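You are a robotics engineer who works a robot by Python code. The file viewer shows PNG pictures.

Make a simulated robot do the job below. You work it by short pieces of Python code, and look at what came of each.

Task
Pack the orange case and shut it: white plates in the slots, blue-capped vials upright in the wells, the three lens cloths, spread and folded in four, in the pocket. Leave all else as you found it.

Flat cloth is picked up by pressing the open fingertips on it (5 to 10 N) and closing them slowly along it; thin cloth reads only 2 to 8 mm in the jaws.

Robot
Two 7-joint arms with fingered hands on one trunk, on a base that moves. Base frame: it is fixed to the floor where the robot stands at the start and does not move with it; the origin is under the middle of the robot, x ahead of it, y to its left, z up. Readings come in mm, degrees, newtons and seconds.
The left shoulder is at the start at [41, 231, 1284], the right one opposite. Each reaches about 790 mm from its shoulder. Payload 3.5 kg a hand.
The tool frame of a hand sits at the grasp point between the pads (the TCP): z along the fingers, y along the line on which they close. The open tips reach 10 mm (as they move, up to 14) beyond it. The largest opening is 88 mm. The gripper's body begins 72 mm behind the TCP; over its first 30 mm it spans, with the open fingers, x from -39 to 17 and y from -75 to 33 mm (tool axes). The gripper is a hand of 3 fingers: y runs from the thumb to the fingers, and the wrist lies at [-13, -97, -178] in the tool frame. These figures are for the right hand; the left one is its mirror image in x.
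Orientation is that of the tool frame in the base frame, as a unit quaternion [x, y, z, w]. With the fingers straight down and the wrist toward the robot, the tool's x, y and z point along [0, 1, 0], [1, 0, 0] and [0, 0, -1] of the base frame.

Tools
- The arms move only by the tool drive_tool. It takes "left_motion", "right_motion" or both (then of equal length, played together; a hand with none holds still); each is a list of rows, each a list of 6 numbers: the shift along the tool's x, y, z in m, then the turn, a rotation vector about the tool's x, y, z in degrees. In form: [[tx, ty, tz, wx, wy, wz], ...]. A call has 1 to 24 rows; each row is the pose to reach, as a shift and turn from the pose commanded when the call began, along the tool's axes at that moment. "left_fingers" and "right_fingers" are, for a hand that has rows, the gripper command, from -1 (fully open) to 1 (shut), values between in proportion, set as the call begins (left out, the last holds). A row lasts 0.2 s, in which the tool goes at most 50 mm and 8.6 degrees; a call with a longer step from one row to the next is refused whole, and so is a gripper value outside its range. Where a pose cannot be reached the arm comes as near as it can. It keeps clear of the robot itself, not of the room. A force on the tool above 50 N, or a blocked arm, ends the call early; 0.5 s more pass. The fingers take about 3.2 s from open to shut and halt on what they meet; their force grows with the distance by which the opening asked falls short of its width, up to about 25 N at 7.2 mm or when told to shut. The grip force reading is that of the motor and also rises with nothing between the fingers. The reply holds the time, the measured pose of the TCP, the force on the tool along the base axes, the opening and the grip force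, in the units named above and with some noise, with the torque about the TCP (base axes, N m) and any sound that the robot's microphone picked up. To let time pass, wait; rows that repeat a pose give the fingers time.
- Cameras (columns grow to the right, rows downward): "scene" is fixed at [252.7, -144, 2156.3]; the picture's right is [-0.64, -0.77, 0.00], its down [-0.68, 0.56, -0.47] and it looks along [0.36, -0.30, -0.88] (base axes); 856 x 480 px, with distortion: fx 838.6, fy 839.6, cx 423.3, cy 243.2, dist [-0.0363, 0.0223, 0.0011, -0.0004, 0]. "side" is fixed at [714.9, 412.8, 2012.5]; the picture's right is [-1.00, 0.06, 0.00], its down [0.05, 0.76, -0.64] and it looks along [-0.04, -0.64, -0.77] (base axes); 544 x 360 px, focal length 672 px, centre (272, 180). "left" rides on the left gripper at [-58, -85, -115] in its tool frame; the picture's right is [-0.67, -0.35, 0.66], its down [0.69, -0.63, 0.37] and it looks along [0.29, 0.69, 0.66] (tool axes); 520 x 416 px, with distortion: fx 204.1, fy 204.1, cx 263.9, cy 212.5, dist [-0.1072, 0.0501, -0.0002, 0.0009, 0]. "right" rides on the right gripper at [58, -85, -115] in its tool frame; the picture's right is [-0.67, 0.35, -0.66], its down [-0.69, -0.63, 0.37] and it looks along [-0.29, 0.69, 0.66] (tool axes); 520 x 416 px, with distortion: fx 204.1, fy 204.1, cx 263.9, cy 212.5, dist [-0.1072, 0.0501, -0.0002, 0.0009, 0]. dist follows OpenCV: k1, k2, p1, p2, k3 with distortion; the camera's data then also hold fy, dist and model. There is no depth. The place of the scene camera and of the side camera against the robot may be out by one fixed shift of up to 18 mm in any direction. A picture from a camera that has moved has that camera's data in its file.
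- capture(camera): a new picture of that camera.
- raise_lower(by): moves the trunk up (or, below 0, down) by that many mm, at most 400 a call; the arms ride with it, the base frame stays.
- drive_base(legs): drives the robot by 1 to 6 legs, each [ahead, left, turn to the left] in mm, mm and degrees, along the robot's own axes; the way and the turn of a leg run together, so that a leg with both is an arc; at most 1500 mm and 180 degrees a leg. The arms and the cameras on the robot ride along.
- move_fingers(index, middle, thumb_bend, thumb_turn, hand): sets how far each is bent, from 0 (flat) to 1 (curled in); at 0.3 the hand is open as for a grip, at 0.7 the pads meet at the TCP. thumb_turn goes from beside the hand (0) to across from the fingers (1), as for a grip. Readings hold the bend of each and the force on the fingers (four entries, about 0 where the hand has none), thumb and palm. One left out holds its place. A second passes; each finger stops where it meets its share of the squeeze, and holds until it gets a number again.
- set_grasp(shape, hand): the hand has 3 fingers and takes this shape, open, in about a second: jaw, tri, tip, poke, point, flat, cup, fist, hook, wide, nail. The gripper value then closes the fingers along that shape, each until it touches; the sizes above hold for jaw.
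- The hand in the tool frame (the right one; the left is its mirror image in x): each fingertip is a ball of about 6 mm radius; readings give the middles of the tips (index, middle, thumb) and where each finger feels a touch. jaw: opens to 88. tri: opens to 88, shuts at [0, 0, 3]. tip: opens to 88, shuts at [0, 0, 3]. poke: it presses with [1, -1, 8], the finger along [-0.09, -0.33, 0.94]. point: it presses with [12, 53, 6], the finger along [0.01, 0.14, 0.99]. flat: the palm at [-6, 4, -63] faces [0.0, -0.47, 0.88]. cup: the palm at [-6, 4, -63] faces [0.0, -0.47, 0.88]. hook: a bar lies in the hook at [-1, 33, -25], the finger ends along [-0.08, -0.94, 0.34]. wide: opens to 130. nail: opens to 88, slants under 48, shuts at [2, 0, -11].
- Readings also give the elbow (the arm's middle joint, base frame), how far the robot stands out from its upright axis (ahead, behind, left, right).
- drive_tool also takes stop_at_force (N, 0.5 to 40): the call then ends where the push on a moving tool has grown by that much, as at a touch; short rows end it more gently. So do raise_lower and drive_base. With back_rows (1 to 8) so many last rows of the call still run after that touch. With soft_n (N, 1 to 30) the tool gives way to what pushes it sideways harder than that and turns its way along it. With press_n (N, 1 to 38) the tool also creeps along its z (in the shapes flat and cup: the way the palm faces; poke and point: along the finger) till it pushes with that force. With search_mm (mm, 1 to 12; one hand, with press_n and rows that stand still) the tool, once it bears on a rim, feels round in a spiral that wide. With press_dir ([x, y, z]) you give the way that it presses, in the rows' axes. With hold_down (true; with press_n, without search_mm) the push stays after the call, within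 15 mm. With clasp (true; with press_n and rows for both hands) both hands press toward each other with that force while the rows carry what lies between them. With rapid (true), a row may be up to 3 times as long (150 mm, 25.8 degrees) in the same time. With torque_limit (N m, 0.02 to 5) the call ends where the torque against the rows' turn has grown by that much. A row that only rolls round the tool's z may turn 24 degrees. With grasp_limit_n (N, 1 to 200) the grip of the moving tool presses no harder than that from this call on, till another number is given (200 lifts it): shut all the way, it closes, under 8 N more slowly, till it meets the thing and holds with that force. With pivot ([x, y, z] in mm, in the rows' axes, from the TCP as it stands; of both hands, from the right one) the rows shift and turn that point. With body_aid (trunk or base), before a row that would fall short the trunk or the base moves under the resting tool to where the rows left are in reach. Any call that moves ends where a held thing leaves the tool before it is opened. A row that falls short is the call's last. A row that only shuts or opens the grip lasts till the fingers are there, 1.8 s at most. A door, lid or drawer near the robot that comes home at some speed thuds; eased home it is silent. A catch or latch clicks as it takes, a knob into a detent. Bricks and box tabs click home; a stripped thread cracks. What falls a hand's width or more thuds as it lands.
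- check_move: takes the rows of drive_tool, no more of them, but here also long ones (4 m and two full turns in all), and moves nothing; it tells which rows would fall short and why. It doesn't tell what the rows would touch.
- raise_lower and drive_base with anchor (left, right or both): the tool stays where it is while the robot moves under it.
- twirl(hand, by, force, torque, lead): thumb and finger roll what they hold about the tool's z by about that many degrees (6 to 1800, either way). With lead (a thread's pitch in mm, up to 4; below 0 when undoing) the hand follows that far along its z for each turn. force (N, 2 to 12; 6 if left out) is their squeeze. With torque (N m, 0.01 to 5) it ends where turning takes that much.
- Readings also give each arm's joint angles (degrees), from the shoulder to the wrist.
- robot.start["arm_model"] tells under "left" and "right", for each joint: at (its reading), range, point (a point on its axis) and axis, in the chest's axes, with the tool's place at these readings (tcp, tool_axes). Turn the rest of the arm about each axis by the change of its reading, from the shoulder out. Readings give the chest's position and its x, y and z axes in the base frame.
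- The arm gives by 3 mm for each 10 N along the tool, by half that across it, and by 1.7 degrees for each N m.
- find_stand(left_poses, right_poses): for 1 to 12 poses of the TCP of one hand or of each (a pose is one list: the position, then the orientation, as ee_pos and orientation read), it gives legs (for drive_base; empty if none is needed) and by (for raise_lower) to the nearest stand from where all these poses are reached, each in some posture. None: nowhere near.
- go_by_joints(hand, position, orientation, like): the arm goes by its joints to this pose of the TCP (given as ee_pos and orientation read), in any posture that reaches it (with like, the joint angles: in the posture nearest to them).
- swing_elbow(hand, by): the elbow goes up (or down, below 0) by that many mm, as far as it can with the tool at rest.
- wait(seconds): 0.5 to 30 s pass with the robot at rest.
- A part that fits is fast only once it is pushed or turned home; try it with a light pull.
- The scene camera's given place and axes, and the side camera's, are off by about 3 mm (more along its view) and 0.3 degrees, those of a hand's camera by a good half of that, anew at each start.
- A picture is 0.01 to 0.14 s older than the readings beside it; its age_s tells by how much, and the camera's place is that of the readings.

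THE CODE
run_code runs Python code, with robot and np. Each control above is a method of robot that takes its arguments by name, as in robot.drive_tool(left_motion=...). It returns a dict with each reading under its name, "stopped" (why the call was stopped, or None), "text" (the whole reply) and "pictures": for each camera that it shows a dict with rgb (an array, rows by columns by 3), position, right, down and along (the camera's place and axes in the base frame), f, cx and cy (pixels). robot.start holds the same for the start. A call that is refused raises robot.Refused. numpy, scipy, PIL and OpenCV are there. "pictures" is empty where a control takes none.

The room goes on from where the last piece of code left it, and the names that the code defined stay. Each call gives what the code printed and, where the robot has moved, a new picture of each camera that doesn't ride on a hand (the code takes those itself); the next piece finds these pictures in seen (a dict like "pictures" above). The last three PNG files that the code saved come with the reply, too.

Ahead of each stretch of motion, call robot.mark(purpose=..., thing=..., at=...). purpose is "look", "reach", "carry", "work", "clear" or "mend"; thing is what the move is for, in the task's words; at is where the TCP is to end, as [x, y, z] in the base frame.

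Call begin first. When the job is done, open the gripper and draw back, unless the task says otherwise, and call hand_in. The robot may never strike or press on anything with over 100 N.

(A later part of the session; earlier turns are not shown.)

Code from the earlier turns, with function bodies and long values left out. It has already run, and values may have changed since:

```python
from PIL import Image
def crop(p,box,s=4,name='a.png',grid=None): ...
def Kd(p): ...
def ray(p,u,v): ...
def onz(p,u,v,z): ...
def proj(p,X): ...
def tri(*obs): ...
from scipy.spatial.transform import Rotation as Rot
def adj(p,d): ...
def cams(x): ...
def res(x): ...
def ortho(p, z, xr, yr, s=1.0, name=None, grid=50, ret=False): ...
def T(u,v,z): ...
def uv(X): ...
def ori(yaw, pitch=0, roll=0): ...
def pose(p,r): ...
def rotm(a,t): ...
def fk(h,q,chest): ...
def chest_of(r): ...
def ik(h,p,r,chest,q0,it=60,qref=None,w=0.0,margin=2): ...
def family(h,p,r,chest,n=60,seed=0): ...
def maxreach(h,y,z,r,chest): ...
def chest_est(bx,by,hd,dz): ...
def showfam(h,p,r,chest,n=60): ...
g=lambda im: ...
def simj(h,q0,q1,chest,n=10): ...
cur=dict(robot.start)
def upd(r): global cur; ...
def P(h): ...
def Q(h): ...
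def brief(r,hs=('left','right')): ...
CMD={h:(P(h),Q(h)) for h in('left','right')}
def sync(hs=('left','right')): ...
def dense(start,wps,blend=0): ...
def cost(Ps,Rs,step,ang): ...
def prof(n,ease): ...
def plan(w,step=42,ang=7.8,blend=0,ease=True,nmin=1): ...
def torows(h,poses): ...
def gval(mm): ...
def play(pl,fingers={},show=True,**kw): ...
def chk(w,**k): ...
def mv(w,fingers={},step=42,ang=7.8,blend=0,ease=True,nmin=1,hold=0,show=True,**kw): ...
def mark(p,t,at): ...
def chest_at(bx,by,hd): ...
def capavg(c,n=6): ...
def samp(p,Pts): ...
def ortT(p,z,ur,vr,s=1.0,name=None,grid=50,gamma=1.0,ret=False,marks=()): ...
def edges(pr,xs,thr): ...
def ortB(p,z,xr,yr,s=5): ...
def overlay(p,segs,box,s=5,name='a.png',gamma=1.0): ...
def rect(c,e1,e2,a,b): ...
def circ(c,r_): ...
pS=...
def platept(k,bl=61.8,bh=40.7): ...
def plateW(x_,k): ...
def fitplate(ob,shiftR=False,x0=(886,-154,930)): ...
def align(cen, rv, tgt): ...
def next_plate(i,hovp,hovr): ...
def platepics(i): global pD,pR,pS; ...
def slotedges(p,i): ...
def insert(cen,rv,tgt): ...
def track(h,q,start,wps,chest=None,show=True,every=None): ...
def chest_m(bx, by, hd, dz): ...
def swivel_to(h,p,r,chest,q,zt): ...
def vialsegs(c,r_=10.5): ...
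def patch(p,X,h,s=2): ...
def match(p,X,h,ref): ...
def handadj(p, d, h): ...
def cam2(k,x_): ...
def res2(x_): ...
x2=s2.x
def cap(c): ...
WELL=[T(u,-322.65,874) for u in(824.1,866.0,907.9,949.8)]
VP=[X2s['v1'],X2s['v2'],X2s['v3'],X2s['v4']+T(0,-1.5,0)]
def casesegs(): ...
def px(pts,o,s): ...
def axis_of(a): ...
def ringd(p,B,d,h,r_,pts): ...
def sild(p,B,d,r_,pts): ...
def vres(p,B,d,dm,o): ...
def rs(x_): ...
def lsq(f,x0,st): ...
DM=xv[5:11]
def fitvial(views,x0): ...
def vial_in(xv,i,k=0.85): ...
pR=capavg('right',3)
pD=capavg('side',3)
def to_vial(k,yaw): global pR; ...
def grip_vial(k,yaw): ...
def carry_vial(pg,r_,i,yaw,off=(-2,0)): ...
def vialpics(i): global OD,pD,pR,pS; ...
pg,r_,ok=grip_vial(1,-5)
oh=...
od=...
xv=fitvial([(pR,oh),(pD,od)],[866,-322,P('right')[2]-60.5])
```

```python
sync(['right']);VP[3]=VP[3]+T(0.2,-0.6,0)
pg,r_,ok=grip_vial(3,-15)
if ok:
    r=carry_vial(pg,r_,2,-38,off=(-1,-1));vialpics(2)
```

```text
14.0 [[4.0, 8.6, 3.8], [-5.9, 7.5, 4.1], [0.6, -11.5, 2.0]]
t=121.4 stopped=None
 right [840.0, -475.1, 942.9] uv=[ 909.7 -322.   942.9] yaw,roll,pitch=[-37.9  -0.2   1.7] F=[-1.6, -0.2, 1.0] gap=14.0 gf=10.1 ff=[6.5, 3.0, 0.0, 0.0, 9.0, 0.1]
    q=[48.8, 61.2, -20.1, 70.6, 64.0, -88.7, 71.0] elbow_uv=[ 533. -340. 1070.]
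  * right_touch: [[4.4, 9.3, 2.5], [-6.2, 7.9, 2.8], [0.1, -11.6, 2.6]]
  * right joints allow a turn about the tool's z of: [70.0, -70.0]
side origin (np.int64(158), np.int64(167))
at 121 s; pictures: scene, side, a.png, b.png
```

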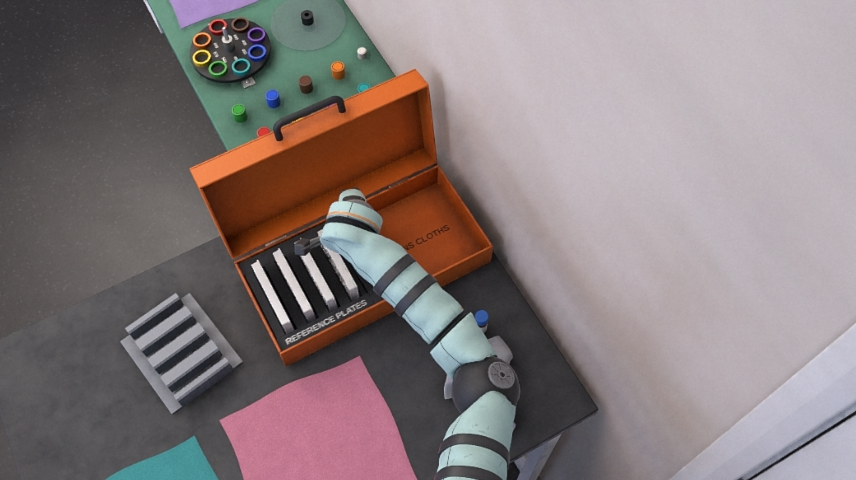

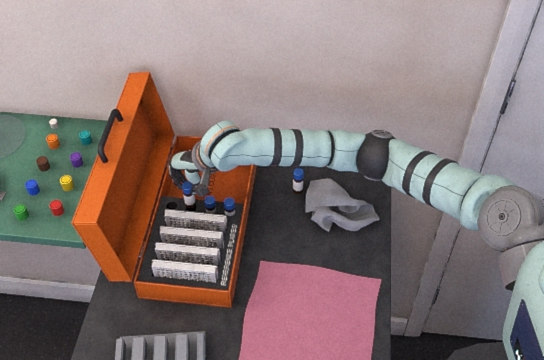

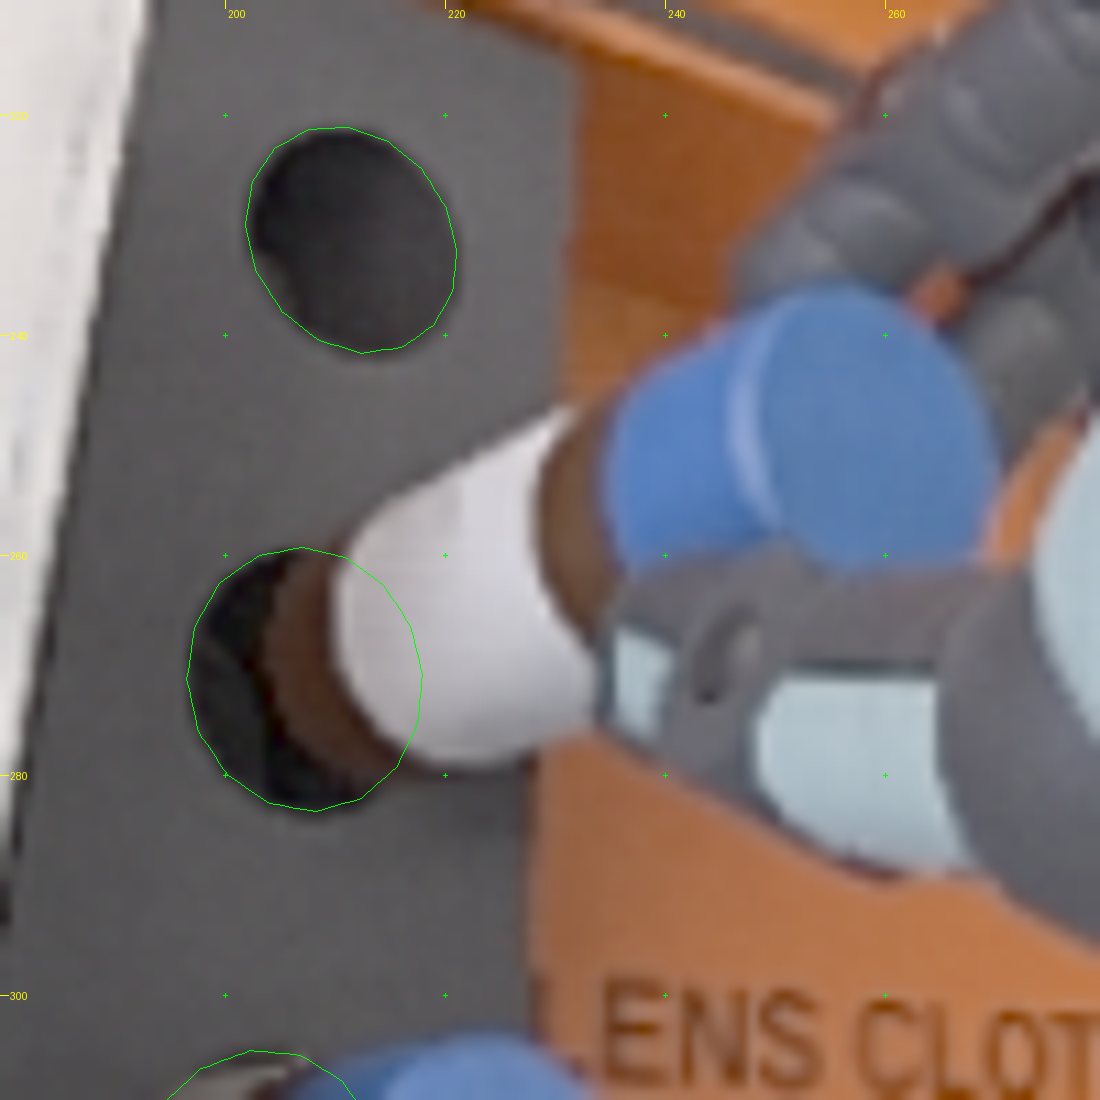

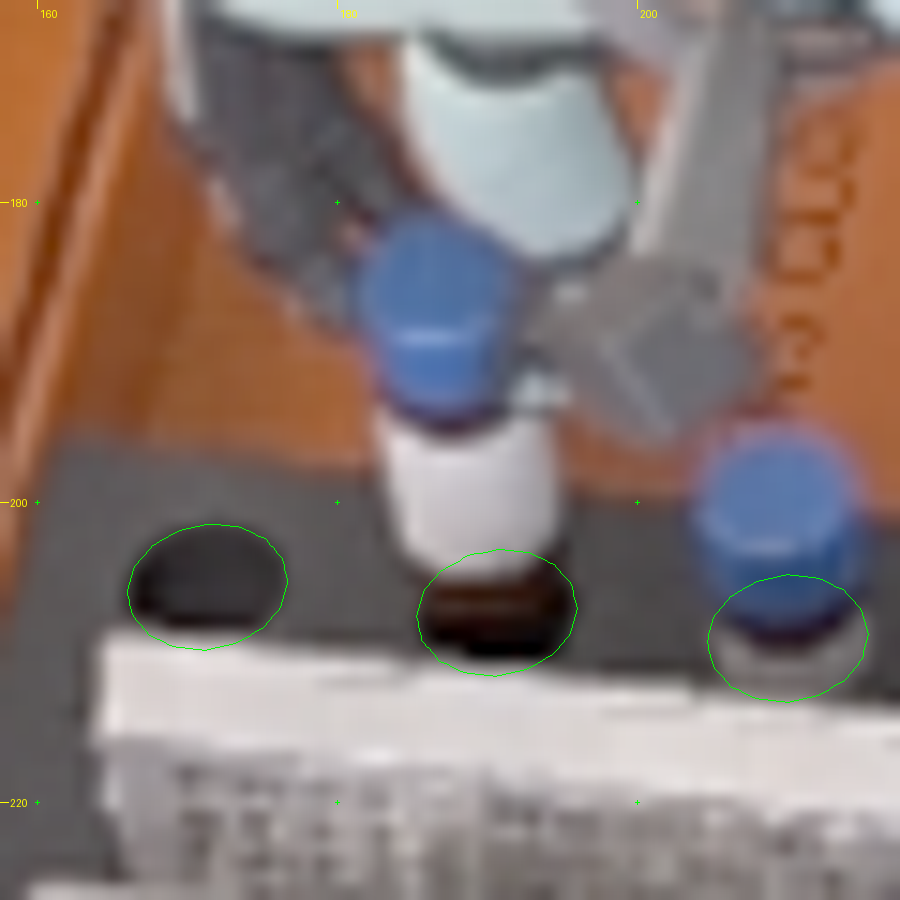

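```python
oh={k:px(v,(180,210),11) for k,v in dict(l0=[(333,610),(345,550),(350,690),(405,750)],sil=[(420,483),(490,447),(555,410),(510,760),(575,732)],l1=[(533,520),(543,455),(550,612),(590,668)],top=[(850,285),(915,313),(970,380),(998,465)],cap0=[(604,480),(615,415),(620,565)]).items()}
od={k:px(v,OD,15) for k,v in dict(sil=[(382,450),(393,510),(554,440),(560,500)],l0=[(480,583),(430,572),(530,562)],top=[(430,212)]).items()}
xv=fitvial([(pR,oh),(pD,od)],[908,-322,P('right')[2]-60.5])
if np.hypot(xv[0]-908,xv[1]+322.6)<6:
    zf=vial_in(xv,2)
    if zf<845:
        VP[2]=VP[2]+T(0.2,-0.6,0);to_vial(2,-20)
```

```text
[908.829, -325.231, 884.008, -0.004, 0.047] [0.203, 0.325, 0.561, 0.006, 0.006] rms 0.33
t=125.6 stopped=stopped in row 12 (right hand): the force on the tool changed by as much as was asked; the commanded pose now lies on the row's line, as far along as the tool got
 right [839.8, -475.1, 900.9] uv=[ 909.5 -322.1  900.9] yaw,roll,pitch=[-37.9   1.8   0.4] F=[-1.7, 0.3, 1.6] gap=15.6 gf=10.1 ff=[7.8, 3.4, 0.0, 0.0, 10.5, 0.0]
    q=[46.0, 58.8, -20.2, 67.4, 61.7, -81.9, 68.6] elbow_uv=[ 529. -336. 1053.]
  * right_touch: [[3.6, 9.6, 2.7], [-6.2, 8.0, 3.2], [0.3, -11.9, 1.9]]
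  * right joints allow a turn about the tool's z of: [60.0, -70.0]
  * stopped in row 12 (right hand): the force on the tool changed by as much as was asked; the commanded pose now lies on the row's line, as far along as the tool got
foot z 841.9305342010701 [[4.9, 12.9, 2.7], [-8.9, 10.8, 3.9], [1.3, -15.7, 1.8]]
t=130.0 stopped=None
 right [603.0, -550.8, 906.6] uv=[ 689.5 -437.7  906.6] yaw,roll,pitch=[-20.2   0.1   0.1] F=[-0.2, 0.5, 0.4] gap=36.0 gf=0.0 ff=[0.0, 0.0, 0.0, 0.0, 0.0, 0.0]
    q=[-21.3, 71.5, 28.7, 102.5, 82.1, -67.7, 39.5] elbow_uv=[ 302. -442. 1078.]
  * right joints allow a turn about the tool's z of: [90.0, -120.0]
at 130 s; pictures: scene, side, a.png
```

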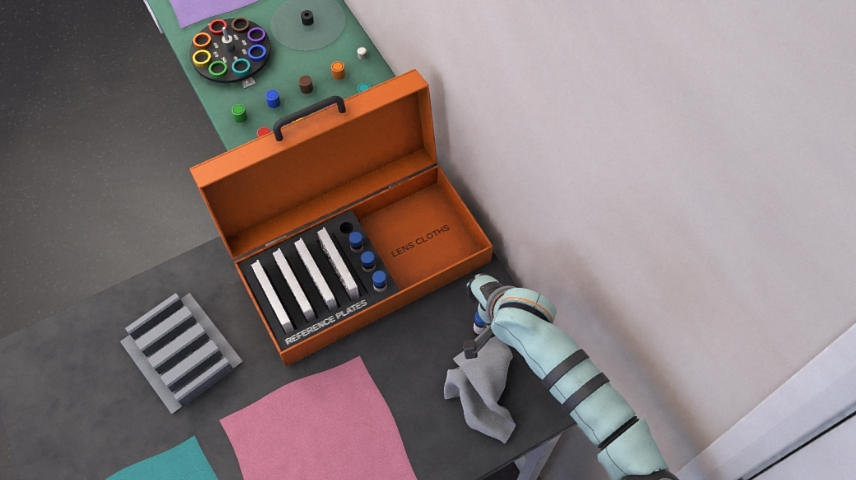

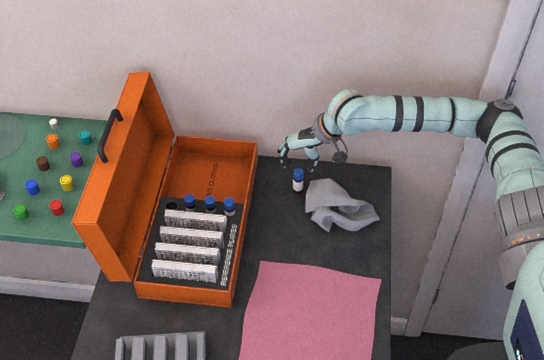

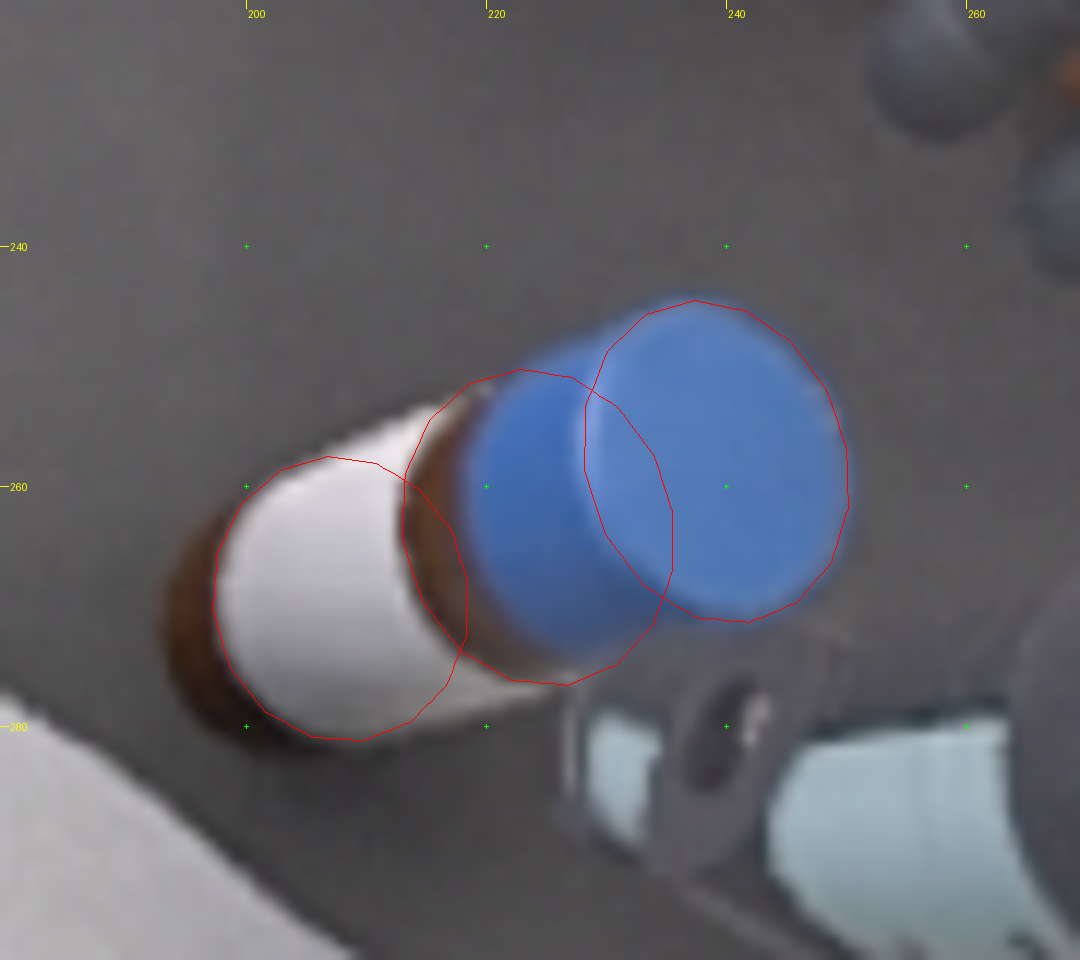

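```python
sync(['right']);VP[2]=VP[2]+T(0,0.4,0)
pg,r_,ok=grip_vial(2,-20)
if ok:
    r=carry_vial(pg,r_,3,-38,off=(-1,-1));vialpics(3)
```

```text
14.0 [[4.6, 8.7, 3.8], [-6.8, 8.0, 2.8], [-0.9, -11.7, 3.1]]
t=136.6 stopped=None
 right [881.0, -481.2, 942.7] uv=[ 951.2 -320.9  942.7] yaw,roll,pitch=[-37.8  -0.3   1.6] F=[-1.3, -0.7, -0.7] gap=13.2 gf=9.7 ff=[6.5, 2.8, 0.0, 0.0, 9.3, 0.0]
    q=[59.8, 56.8, -27.5, 53.4, 61.9, -80.6, 62.8] elbow_uv=[ 568. -305. 1089.]
  * right_touch: [[4.3, 8.5, 4.6], [-7.3, 8.2, 3.4], [-1.1, -12.0, 3.3]]
  * right joints allow a turn about the tool's z of: [40.0, -50.0]
side origin (np.int64(139), np.int64(165))
at 137 s; pictures: scene, side, a.png, b.png
```

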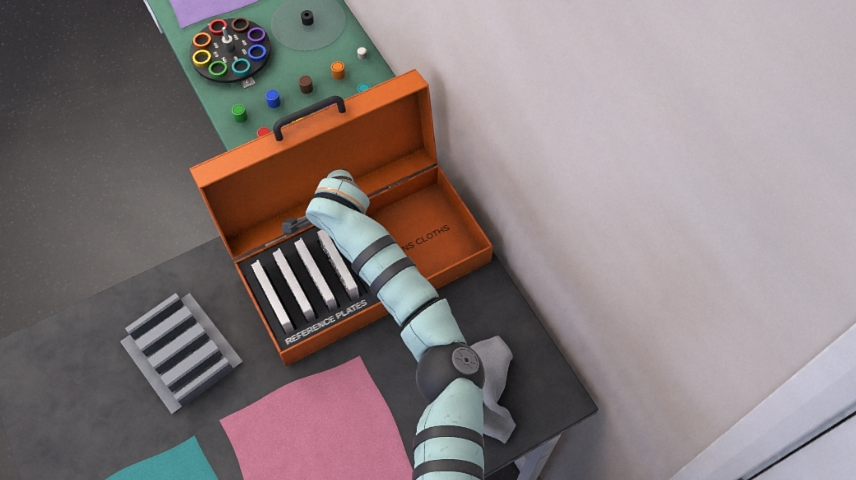

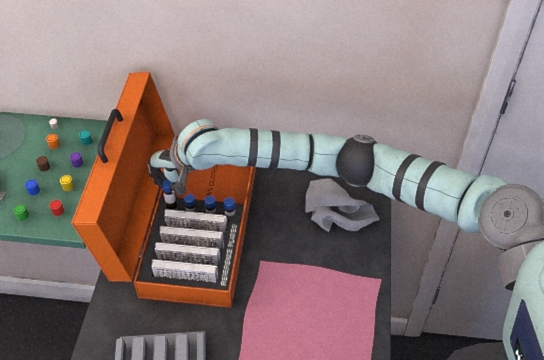

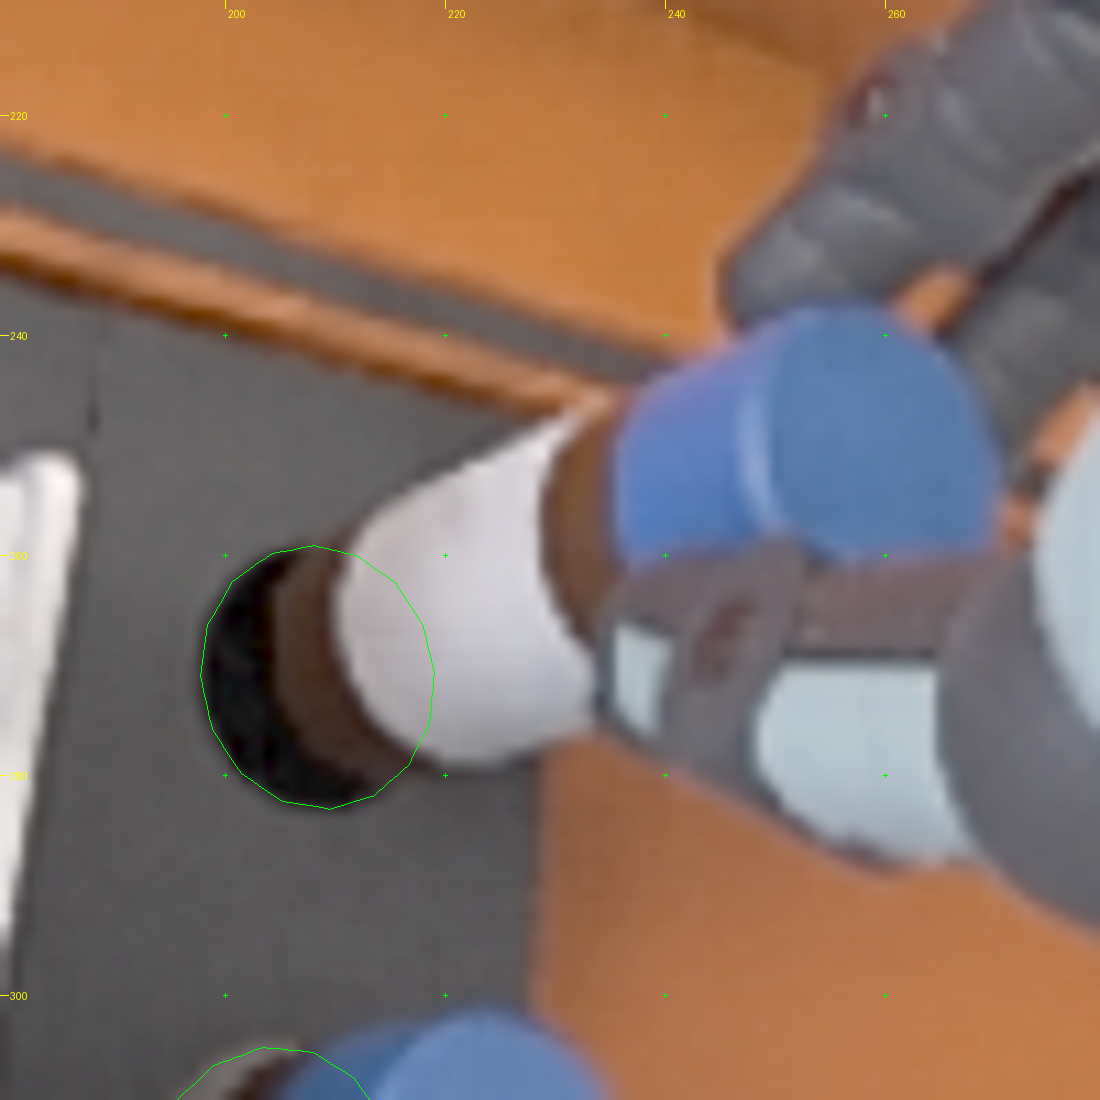

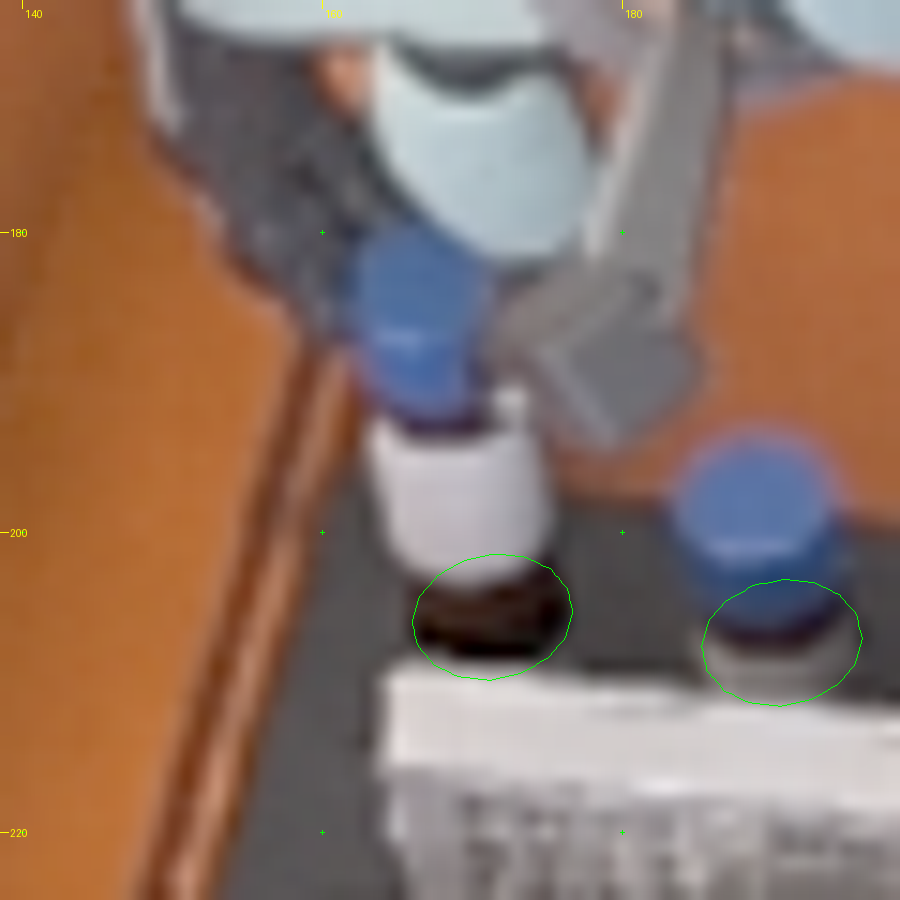

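```python
oh={k:px(v,(180,210),11) for k,v in dict(l0=[(335,612),(348,550),(352,690),(410,750)],sil=[(420,485),(490,452),(560,417),(520,758),(575,735)],l1=[(540,520),(550,460),(555,612),(590,668)],top=[(850,303),(915,328),(970,392),(1000,478)],cap0=[(612,485),(625,418),(625,565)]).items()}
od={k:px(v,OD,15) for k,v in dict(sil=[(370,460),(382,520),(541,450),(551,505)],l0=[(470,591),(420,580),(520,572)],top=[(410,226)]).items()}
xv=fitvial([(pR,oh),(pD,od)],[950,-322,P('right')[2]-60.5])
if np.hypot(xv[0]-950,xv[1]+322.6)<6:
    zf=vial_in(xv,3)
```

```text
[951.199, -325.006, 882.183, -0.02, 0.034] [0.205, 0.334, 0.574, 0.006, 0.006] rms 0.26
t=140.3 stopped=stopped in row 12 (right hand): the force on the tool changed by as much as was asked; the commanded pose now lies on the row's line, as far along as the tool got
 right [880.4, -481.3, 902.0] uv=[ 950.6 -321.1  902. ] yaw,roll,pitch=[-37.8   0.7   0.1] F=[-3.0, 1.7, 1.0] gap=13.2 gf=9.5 ff=[7.0, 2.9, 0.1, 0.0, 9.8, 0.1]
    q=[58.1, 54.2, -27.7, 48.8, 60.5, -74.9, 60.0] elbow_uv=[ 568. -297. 1075.]
  * right_touch: [[4.5, 9.1, 4.1], [-7.3, 8.7, 3.3], [0.0, -10.9, 3.3]]
  * right joints allow a turn about the tool's z of: [40.0, -40.0]
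  * stopped in row 12 (right hand): the force on the tool changed by as much as was asked; the commanded pose now lies on the row's line, as far along as the tool got
foot z 841.396579931668 [[6.0, 13.0, 4.2], [-9.2, 11.9, 2.8], [0.4, -15.3, 3.0]]
at 140 s; pictures: scene, side
```

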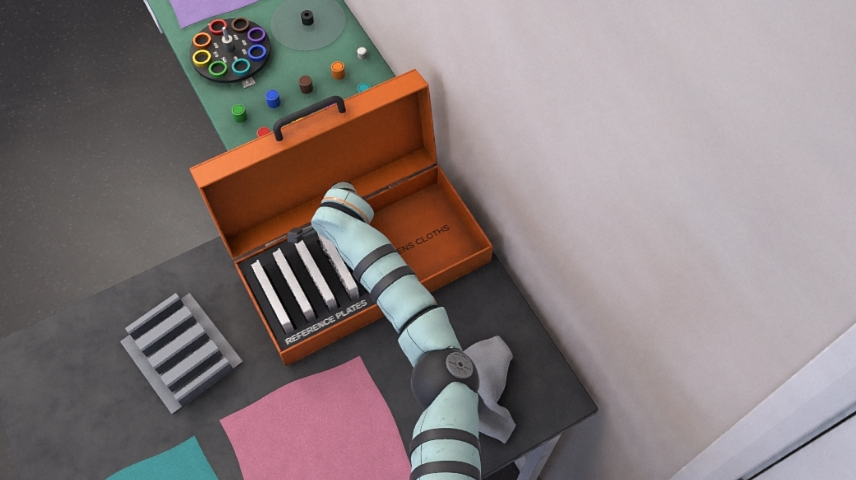

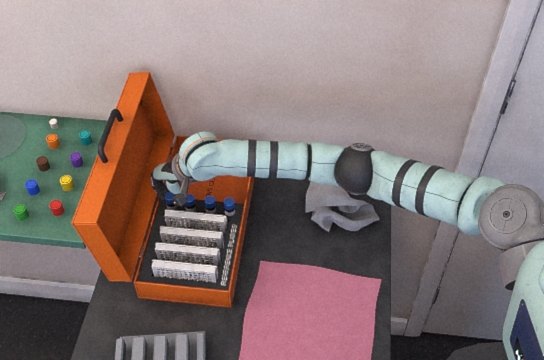

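```python
def oT(yaw=0,pitch=0,roll=0): return ori(yaw-10,pitch,roll)
def chestT(ub,vb,hd,dz): b=T(ub,vb,0);return chest_m(b[0],b[1],hd-10,dz)
print(cur['left_joint angles'],cur['robot x, y, heading'],uv([*cur['robot x, y, heading'][:2],0]))
for ub,vb in[(130,10),(160,10)]:
  ce=chestT(ub,vb,0,-100)
  for h,vs in(('right',(-205,78)),('left',(-8,278))):
    s0=(T(630,vs[0],900),oT());q=swivel_to(h,*s0,ce,[40,50,0,100,80,-100,60],1000)
    wps=[]
    for v in vs: wps+=[(T(630,v,900),oT()),(T(630,v,829),oT()),(T(740,v,960),oT()),(T(590,v,835),oT(0,30))]
    print(ub,vb,h);track(h,q,s0,wps,ce)
```

```text
[52.1, 110.3, -28.6, 126.4, 144.1, -64.6, -1.7] [223.9, 39.7, 0.0] [213.6  78.    0. ]
130 10 right
[ 630. -205.  900.] q [  39.   51.  -30.  119.   67. -104.   85.] err 0.1 el [ 358. -432. 1000.] wr [ 533. -218. 1078.]
[ 630. -205.  829.] q [ 33.  48. -34. 114.  53. -92.  79.] err 0.1 el [ 336. -423.  969.] wr [ 533. -218. 1007.]
[ 740. -205.  960.] q [  58.   45.  -30.   94.   72. -102.   71.] err 0.0 el [ 430. -384. 1041.] wr [ 643. -218. 1138.]
[ 590. -205.  835.] q [ 12.  48. -37. 128.  -1. -70.  88.] err 0.0 el [ 234. -439.  938.] wr [ 417. -218.  941.]
[630.  78. 900.] q [  49.   -9.  -31.   92.   33. -125.   87.] err 0.0 el [ 384. -133.  934.] wr [ 533.   65. 1078.]
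[630.  78. 829.] q [  46.   -4.  -39.   86.   29. -111.   87.] err 0.2 el [ 378. -161.  920.] wr [ 533.   65. 1007.]
[740.  78. 960.] q [  72.   -4.  -23.   64.   39. -110.   78.] err 0.2 el [ 459. -127. 1031.] wr [ 643.   65. 1138.]
[590.  78. 835.] q [  38.    5.  -62.   99.   -4. -103.  104.] err 0.0 el [ 346. -208.  891.] wr [417.  65. 940.]
min elbow v -439.2
130 10 left
[630.  -8. 900.] q [  63.   19.  -53.  101.   64. -123.  113.] err 0.0 el [ 459.  271. 1000.] wr [ 533.    5. 1078.]
[630.  -8. 829.] q [  59.   19.  -60.   95.   52. -109.  109.] err 0.2 el [444. 276. 978.] wr [ 533.    5. 1007.]
[740.  -8. 960.] q [  78.   17.  -48.   74.   65. -106.   92.] err 0.2 el [ 492.  240. 1071.] wr [ 643.    5. 1138.]
[590.  -8. 835.] q [  52.   20.  -76.  108.   17. -116.  126.] err 0.0 el [412. 292. 943.] wr [417.   5. 941.]
[630. 278. 900.] q [ 55.  76. -56. 120.  67. -76.  87.] err 0.0 el [ 352.  509. 1120.] wr [ 533.  291. 1078.]
[630. 278. 829.] q [ 49.  70. -59. 114.  54. -69.  87.] err 0.0 el [ 351.  501. 1079.] wr [ 533.  291. 1007.]
[740. 278. 960.] q [ 70.  65. -56.  94.  80. -77.  70.] err 0.0 el [ 414.  464. 1131.] wr [ 643.  291. 1138.]
[590. 278. 835.] q [ 24.  70. -54. 128.  -3. -69. 114.] err 0.0 el [ 272.  520. 1035.] wr [417. 291. 941.]
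min elbow v 239.9
160 10 right
[ 630. -205.  900.] q [  36.   54.  -30.  126.   68. -107.   89.] err 0.0 el [ 373. -443. 1000.] wr [ 533. -218. 1078.]
[ 630. -205.  829.] q [ 29.  50. -34. 120.  53. -94.  82.] err 0.0 el [ 348. -434.  968.] wr [ 533. -218. 1007.]
[ 740. -205.  960.] q [  54.   48.  -29.  102.   74. -105.   77.] err 0.0 el [ 446. -400. 1036.] wr [ 643. -218. 1138.]
[ 590. -205.  835.] q [  8.  50. -38. 132.  -4. -72.  91.] err 0.0 el [ 245. -447.  943.] wr [ 417. -218.  941.]
[630.  78. 900.] q [  43.  -12.  -32.   98.   30. -130.   87.] err 0.0 el [ 387. -124.  918.] wr [ 533.   65. 1078.]
[630.  78. 829.] q [  40.   -5.  -40.   92.   27. -115.   88.] err 0.0 el [ 385. -158.  904.] wr [ 533.   65. 1007.]
[740.  78. 960.] q [  67.   -7.  -21.   74.   37. -119.   81.] err 0.0 el [ 471. -122. 1004.] wr [ 643.   65. 1138.]
[590.  78. 835.] q [  34.    5.  -65.  103.   -5. -107.  105.] err 0.0 el [ 359. -210.  882.] wr [417.  65. 940.]
min elbow v -447.7
160 10 left
[630.  -8. 900.] q [  63.   20.  -56.  107.   69. -128.  121.] err 0.0 el [ 489.  278. 1000.] wr [ 533.    5. 1078.]
[630.  -8. 829.] q [  59.   20.  -63.  101.   55. -114.  116.] err 0.2 el [472. 284. 977.] wr [ 533.    5. 1007.]
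[740.  -8. 960.] q [  76.   20.  -50.   83.   69. -112.  100.] err 0.2 el [ 521.  254. 1066.] wr [ 643.    5. 1138.]
[590.  -8. 835.] q [  52.   20.  -80.  112.   21. -124.  133.] err 0.0 el [442. 291. 943.] wr [417.   5. 941.]
[630. 278. 900.] q [ 58.  81. -62. 127.  64. -74.  93.] err 0.0 el [ 370.  518. 1142.] wr [ 533.  291. 1078.]
[630. 278. 829.] q [ 50.  74. -65. 121.  51. -69.  94.] err 0.0 el [ 373.  511. 1099.] wr [ 533.  291. 1007.]
[740. 278. 960.] q [ 72.  71. -62. 102.  80. -75.  76.] err 0.0 el [ 428.  480. 1151.] wr [ 643.  291. 1138.]
[590. 278. 835.] q [ 27.  75. -63. 133.  -6. -75. 123.] err 0.0 el [ 303.  528. 1056.] wr [417. 291. 941.]
min elbow v 254.3
at 140 s; pictures: none, as the robot has not moved
```

```python
def base_T(b): return np.array([b[0],b[1],0.]),Rot.from_euler('z',b[2],degrees=True)
def before(p,r_,bnew):
    t0,R0=base_T(cur['robot x, y, heading']);t1,R1=base_T(bnew);dR=R0*R1.inv()
    return t0+dR.apply(np.array(p)-t1),dR*r_
def leg_to(bnew):
    b=cur['robot x, y, heading'];t0,R0=base_T(b);d=R0.inv().apply(np.array([bnew[0],bnew[1],0])-t0);th=bnew[2]-b[2]
    # way and turn run together: give the chord in the axes of half the turn
    d=Rot.from_euler('z',-th/2,degrees=True).apply(d)
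    return [float(d[0]),float(d[1]),float(th)]
def standT(u,v,hd=0): b=T(u,v,0);return [b[0],b[1],hd-10]
SB=standT(150,28)
pr_=before(T(650,-205,960),oT(),SB);pl2=before(T(650,-8,960),oT(),SB);print(uv(pr_[0]),uv(pl2[0]))
p0,r0=CMD['right'];sync(['left'])
w={'right':[(p0+[0,0,48],r0),(T(870,-280,965),ori(-25)),pr_],'left':[pl2]}
track('right',cur['right_joint angles'],CMD['right'],w['right']);track('left',cur['left_joint angles'],CMD['left'],w['left'])
c=chk(w,blend=15);print(c)
if 'every row' in c:
    mark('clear','blue-capped vial',p0+[0,0,48])
    play({'right':[CMD['right']]*2},{'right':gval(30)},show=False)
    mv({'right':[(p0+[0,0,25],r0)]},step=20,ease=False,show=False)
    mark('reach','pink lens cloth',pr_[0])
    r=mv(w,{'right':gval(50),'left':gval(50)},blend=15)
```

```text
[746.5 -64.7 960. ] [712.3 129.3 960. ]
[ 951. -321.  950.] q [ 61.  56. -26.  50.  64. -81.  60.] err 0.2 el [ 572. -298. 1094.] wr [ 858. -289. 1128.]
[ 870. -280.  965.] q [ 44.  68. -20.  85.  76. -90.  68.] err 0.1 el [ 510. -366. 1085.] wr [ 773. -267. 1143.]
[746. -65. 960.] q [  46.   61.  -30.  122.   79. -104.   88.] err 0.1 el [ 527. -340. 1060.] wr [ 653.  -94. 1138.]
min elbow v -370.8
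[712. 129. 960.] q [  89.   27.  -72.  100.   83. -110.  125.] err 0.1 el [ 536.  401. 1139.] wr [ 615.  125. 1138.]
min elbow v 401.3
every row is in reach
t=145.8 stopped=None
 right [724.2, -193.4, 961.1] uv=[746.8 -64.7 961.1] yaw,roll,pitch=[-0.2  0.5 -0.2] F=[1.0, 0.4, -2.4] gap=48.0 gf=0.0 ff=[0.0, 0.1, 0.1, 0.0, 0.0, 0.0]
    q=[47.2, 61.8, -30.8, 122.0, 80.1, -104.7, 89.0] elbow_uv=[ 528. -343. 1063.]
 left [724.1, 4.0, 960.2] uv=[712.4 129.7 960.2] yaw,roll,pitch=[-0.  0. -0.] F=[1.1, 2.3, 1.5] gap=50.0 gf=0.0 ff=[0.0, 0.0, 0.0, 0.0, 0.0, 0.0]
    q=[89.9, 28.4, -73.0, 101.1, 83.5, -109.2, 125.9] elbow_uv=[ 535.  403. 1145.]
  * left joints allow a turn about the tool's z of: [170.0, -60.0]
  * right joints allow a turn about the tool's z of: [50.0, -130.0]
at 146 s; pictures: scene, side
```

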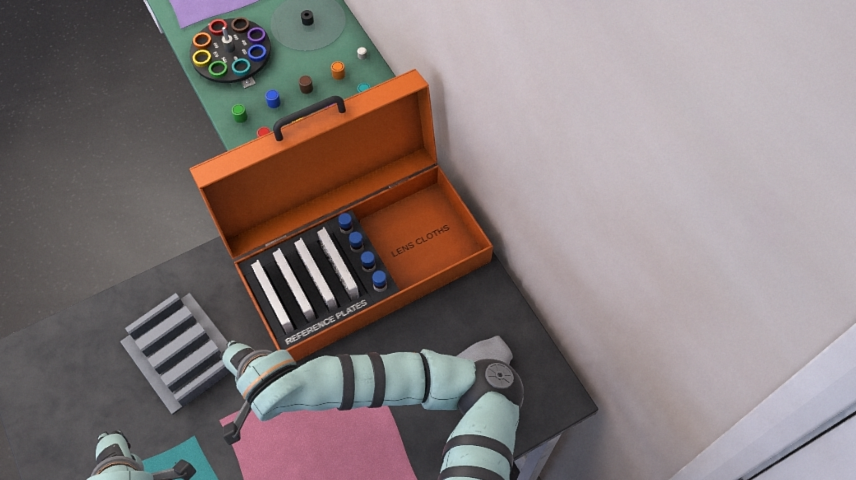

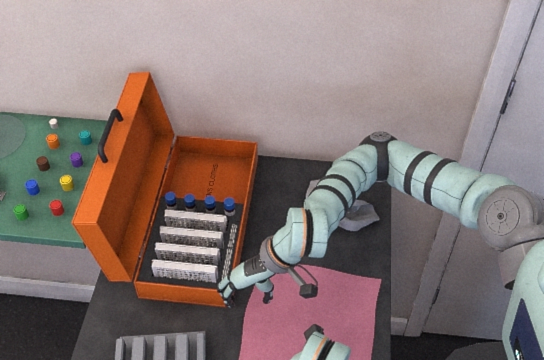

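```python
mark('reach','pink lens cloth',T(650,-205,960))
r=upd(robot.drive_base(legs=[leg_to(SB)]));brief(r);print(r['robot x, y, heading'],SB);sync()
pR=capavg('right',3);pL=capavg('left',3)
L0c=handadj(P_left,x2[18:24],'L');R0c=handadj(P_right,x2[12:18],'R')
def cmask(o,col):
    o=o.astype(float);R_,G_,B_=o[...,0],o[...,1],o[...,2]
    if col=='pink': return (R_-G_>30)&(B_-G_>8)
    if col=='teal': return (G_-R_>35)&(abs(G_-B_)<30)
for nm,p in(('R0',R0c),('L0',L0c)):
    o,us,vs=ortT(p,822,(470,800),(-270,330),1,ret=True)
    for col,vv in(('pink',(-215,-200,-150,-105,-60,-10,0)),('teal',(65,80,130,180,230,275))):
        m=cmask(o,col);print(nm,col,[(v,us[m[:,np.argmin(abs(vs-v))]].min(initial=999),us[m[:,np.argmin(abs(vs-v))]].max(initial=0)) for v in vv] .__repr__().replace('np.float64',''))
        print('   at u=630',vs[m[np.argmin(abs(us-630))]].min(initial=999),vs[m[np.argmin(abs(us-630))]].max(initial=-999))
ortT(pR,822,(450,830),(-350,330),2,'a.png');ortT(pL,822,(450,830),(-350,330),2,'b.png')
```

```text
t=147.5 stopped=None
 left [639.4, -120.5, 960.0] uv=[650.6  -7.6 960. ] yaw,roll,pitch=[-9.9  0.  -0. ] F=[2.6, 1.9, 0.1] gap=50.0 gf=0.0 ff=[0.0, 0.0, 0.0, 0.0, 0.1, 0.0]
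    q=[89.8, 28.4, -73.0, 101.0, 83.4, -109.1, 125.6] elbow_uv=[ 522.  292. 1145.]
 right [605.5, -314.5, 961.1] uv=[ 650.9 -204.6  961.1] yaw,roll,pitch=[-10.1   0.5  -0.2] F=[-0.3, 0.9, -0.3] gap=48.0 gf=0.0 ff=[0.0, 0.0, 0.0, 0.0, 0.0, 0.0]
    q=[47.3, 61.7, -30.9, 121.9, 80.0, -104.8, 88.9] elbow_uv=[ 388. -440. 1063.]
[153.2, 4.2, -9.9] [np.float64(152.58331192650525), np.float64(1.5273904343022728), -10]
R0 pink [(-215, (499.0), (751.0)), (-200, (502.0), (751.0)), (-150, (508.0), (760.0)), (-105, (510.0), (764.0)), (-60, (514.0), (762.0)), (-10, (514.0), (763.0)), (0, (513.0), (762.0))]
   at u=630 -241.0 13.0
R0 teal [(65, (508.0), (755.0)), (80, (510.0), (755.0)), (130, (528.0), (758.0)), (180, (562.0), (761.0)), (230, (597.0), (756.0)), (275, (629.0), (752.0))]
   at u=630 44.0 277.0
L0 pink [(-215, (498.0), (750.0)), (-200, (501.0), (751.0)), (-150, (508.0), (759.0)), (-105, (509.0), (764.0)), (-60, (513.0), (763.0)), (-10, (514.0), (763.0)), (0, (513.0), (763.0))]
   at u=630 -240.0 16.0
L0 teal [(65, (508.0), (758.0)), (80, (510.0), (757.0)), (130, (513.0), (761.0)), (180, (513.0), (764.0)), (230, (587.0), (759.0)), (275, (643.0), (756.0))]
   at u=630 46.0 264.0
at 148 s; pictures: scene, side, a.png, b.png
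```

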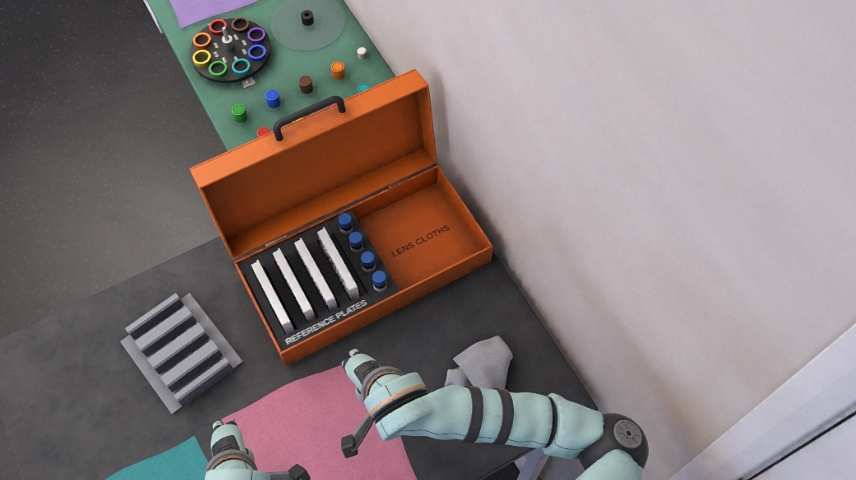

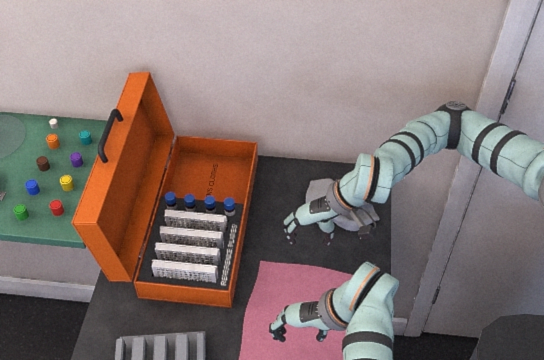

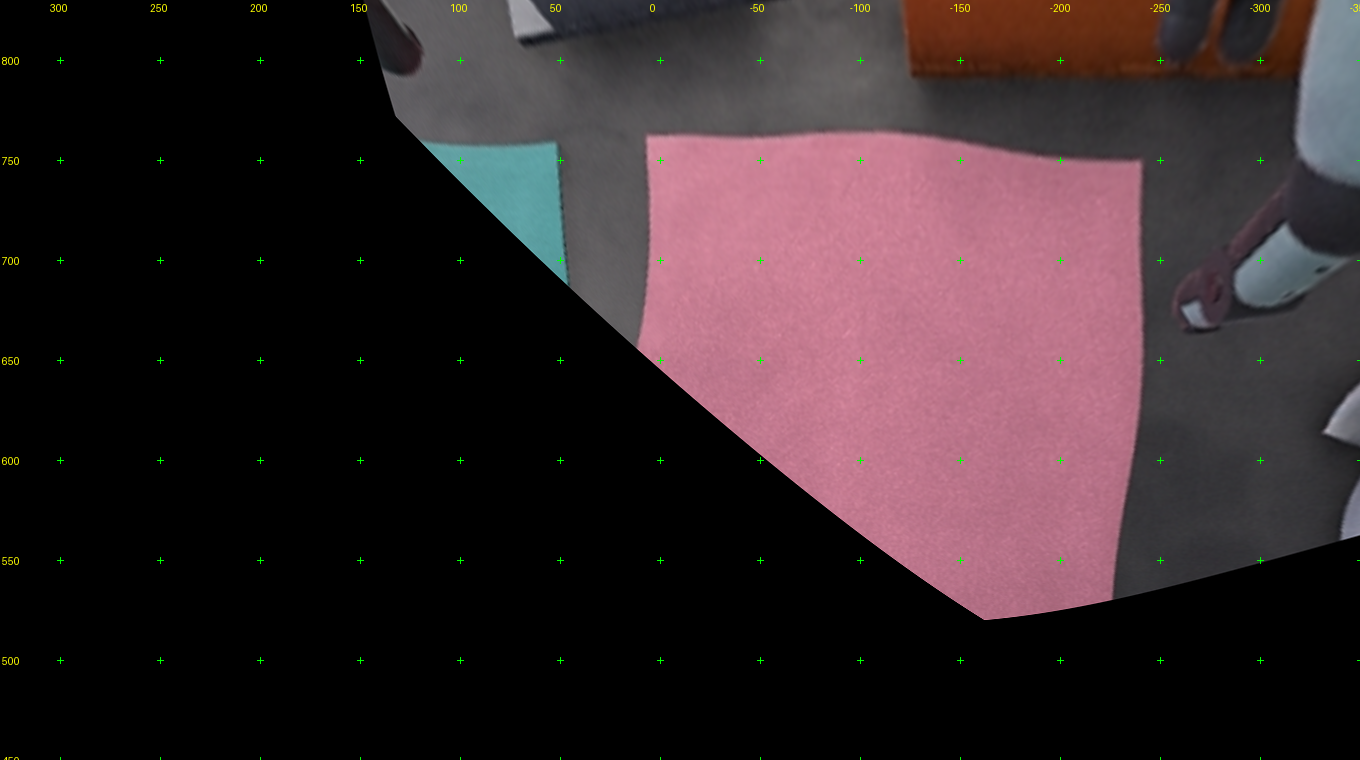

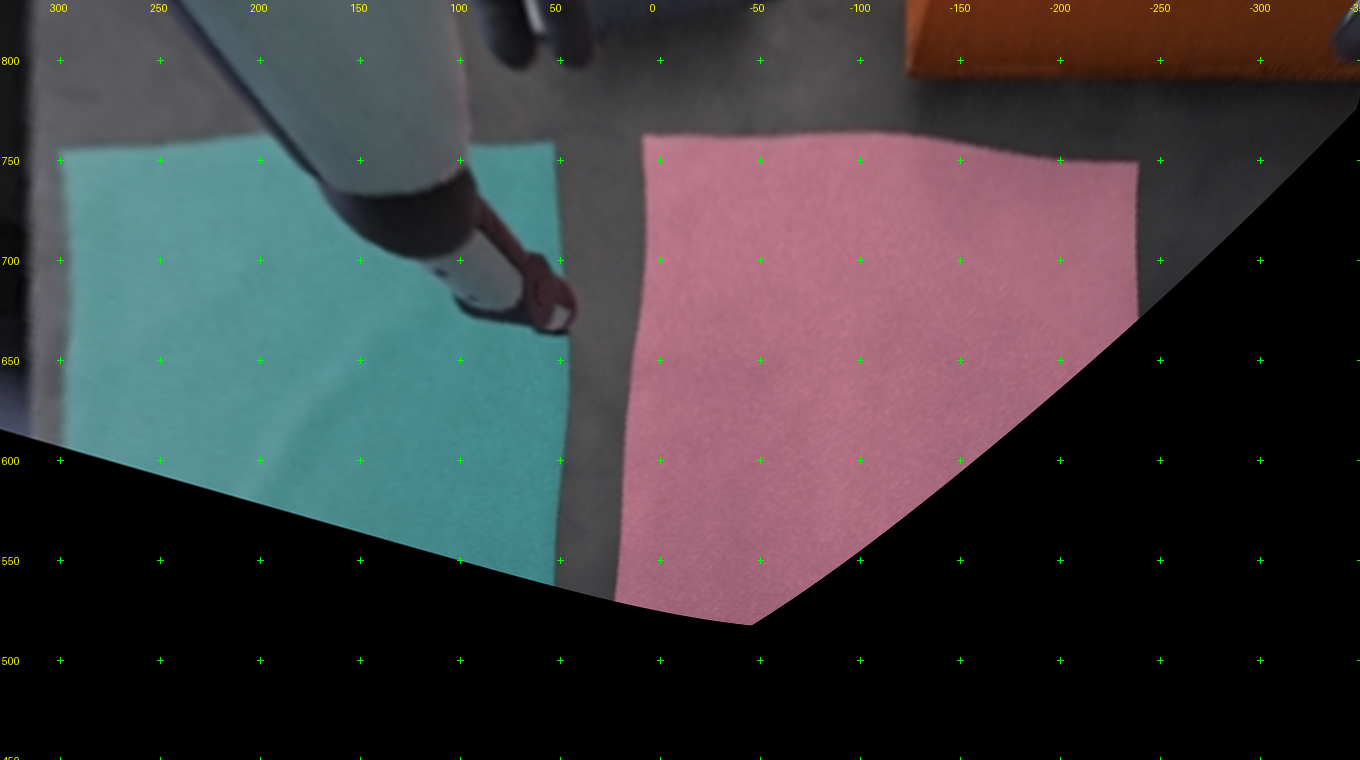

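```python
def pinch(tg,press=7,limit=200,zc=835,approach=True):
    if approach:
        r=mv({h:[(p*[1,1,0]+[0,0,zc+25],r_),(p*[1,1,0]+[0,0,zc],r_)] for h,(p,r_) in tg.items()},step=35,blend=10,show=False)
        if r['stopped']: brief(r);return r
    r=play({h:[CMD[h]]*5 for h in tg},press_n=press)
    print({h:r[h+'_fingertips'] for h in tg})
    r=play({h:[CMD[h]]*9 for h in tg},{h:1.0 for h in tg},press_n=press,grasp_limit_n=limit)
    print({h:r[h+'_fingertips'] for h in tg})
    return r
def look(box=(450,830,-350,330),z=822,s=1.5):
    global pR,pL,pD,pS
    pR=capavg('right',3);pL=capavg('left',3);pD=capavg('side',2);pS=capavg('scene',2)
    im=Image.new('RGB',(1560,624));im.paste(Image.fromarray(pL['rgb']).resize((780,624),Image.BICUBIC),(0,0));im.paste(Image.fromarray(pR['rgb']).resize((780,624),Image.BICUBIC),(780,0));im.save('a.png')
tg={'right':(T(626,-205,0),oT(-3.7)),'left':(T(638.3,-20,0),oT(-3.7))}
mark('reach','pink lens cloth',T(626,-205,832))
r=pinch(tg);look();crop(pD,(220,220,420,360),6,'b.png',20)
```

```text
t=150.5 stopped=None
 right [581.4, -310.5, 829.4] uv=[ 626.5 -204.8  829.4] yaw,roll,pitch=[-13.6  -0.1   0.2] F=[-1.4, 1.6, 7.3] gap=48.8 gf=0.0 ff=[0.0, 0.0, 0.0, 0.0, 0.0, 0.1]
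    q=[31.8, 54.8, -38.0, 119.3, 53.0, -91.7, 88.0] elbow_uv=[ 343. -431.  994.]
 left [625.6, -130.9, 830.2] uv=[638.8 -20.3 830.2] yaw,roll,pitch=[-13.6   0.1   0.2] F=[4.9, 2.2, 8.5] gap=49.6 gf=0.0 ff=[0.1, 0.0, 0.0, 0.1, 0.0, 0.0]
    q=[76.8, 21.3, -80.8, 93.6, 61.6, -95.9, 120.1] elbow_uv=[ 506.  279. 1062.]
  * left_mean force: [4.49, 1.38, 4.32]
  * right_mean force: [-1.37, 1.28, 3.92]
  * left joints allow a turn about the tool's z of: [60.0, -60.0]
  * right joints allow a turn about the tool's z of: [70.0, -290.0]
{'right': [[4.4, 30.9, 2.5], [-8.8, 30.8, 3.2], [-0.6, -32.1, 1.6]], 'left': [[-5.3, 30.7, 3.4], [9.4, 31.3, 3.0], [-0.4, -31.9, 1.5]]}
t=155.2 stopped=None
 right [581.1, -309.8, 830.3] uv=[ 626.1 -204.2  830.3] yaw,roll,pitch=[-13.6   0.    0.2] F=[-2.4, 3.0, 7.3] gap=0.0 gf=24.8 ff=[0.0, 0.1, 0.0, 0.0, 0.0, 0.1]
    q=[31.9, 54.9, -38.0, 119.4, 53.3, -91.9, 88.1] elbow_uv=[ 344. -431.  994.]
 left [625.3, -131.2, 831.1] uv=[638.6 -20.6 831.1] yaw,roll,pitch=[-13.6   0.    0.2] F=[2.7, -2.6, 5.8] gap=0.0 gf=25.2 ff=[0.0, 0.0, 0.0, 0.0, 0.0, 0.1]
    q=[76.8, 21.4, -80.6, 93.6, 61.8, -96.0, 120.0] elbow_uv=[ 506.  279. 1062.]
  * left_mean force: [2.04, -2.29, 7.78]
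  * right_mean force: [-1.72, 2.96, 6.88]
  * left joints allow a turn about the tool's z of: [60.0, -60.0]
  * right joints allow a turn about the tool's z of: [70.0, -290.0]
{'right': [[4.3, 1.3, 3.6], [-9.6, 1.6, 2.7], [0.3, -9.7, 3.1]], 'left': [[-4.3, -0.1, 2.9], [9.7, -3.1, 3.5], [-0.4, -12.5, 2.2]]}
at 155 s; pictures: scene, side, a.png, b.png
```

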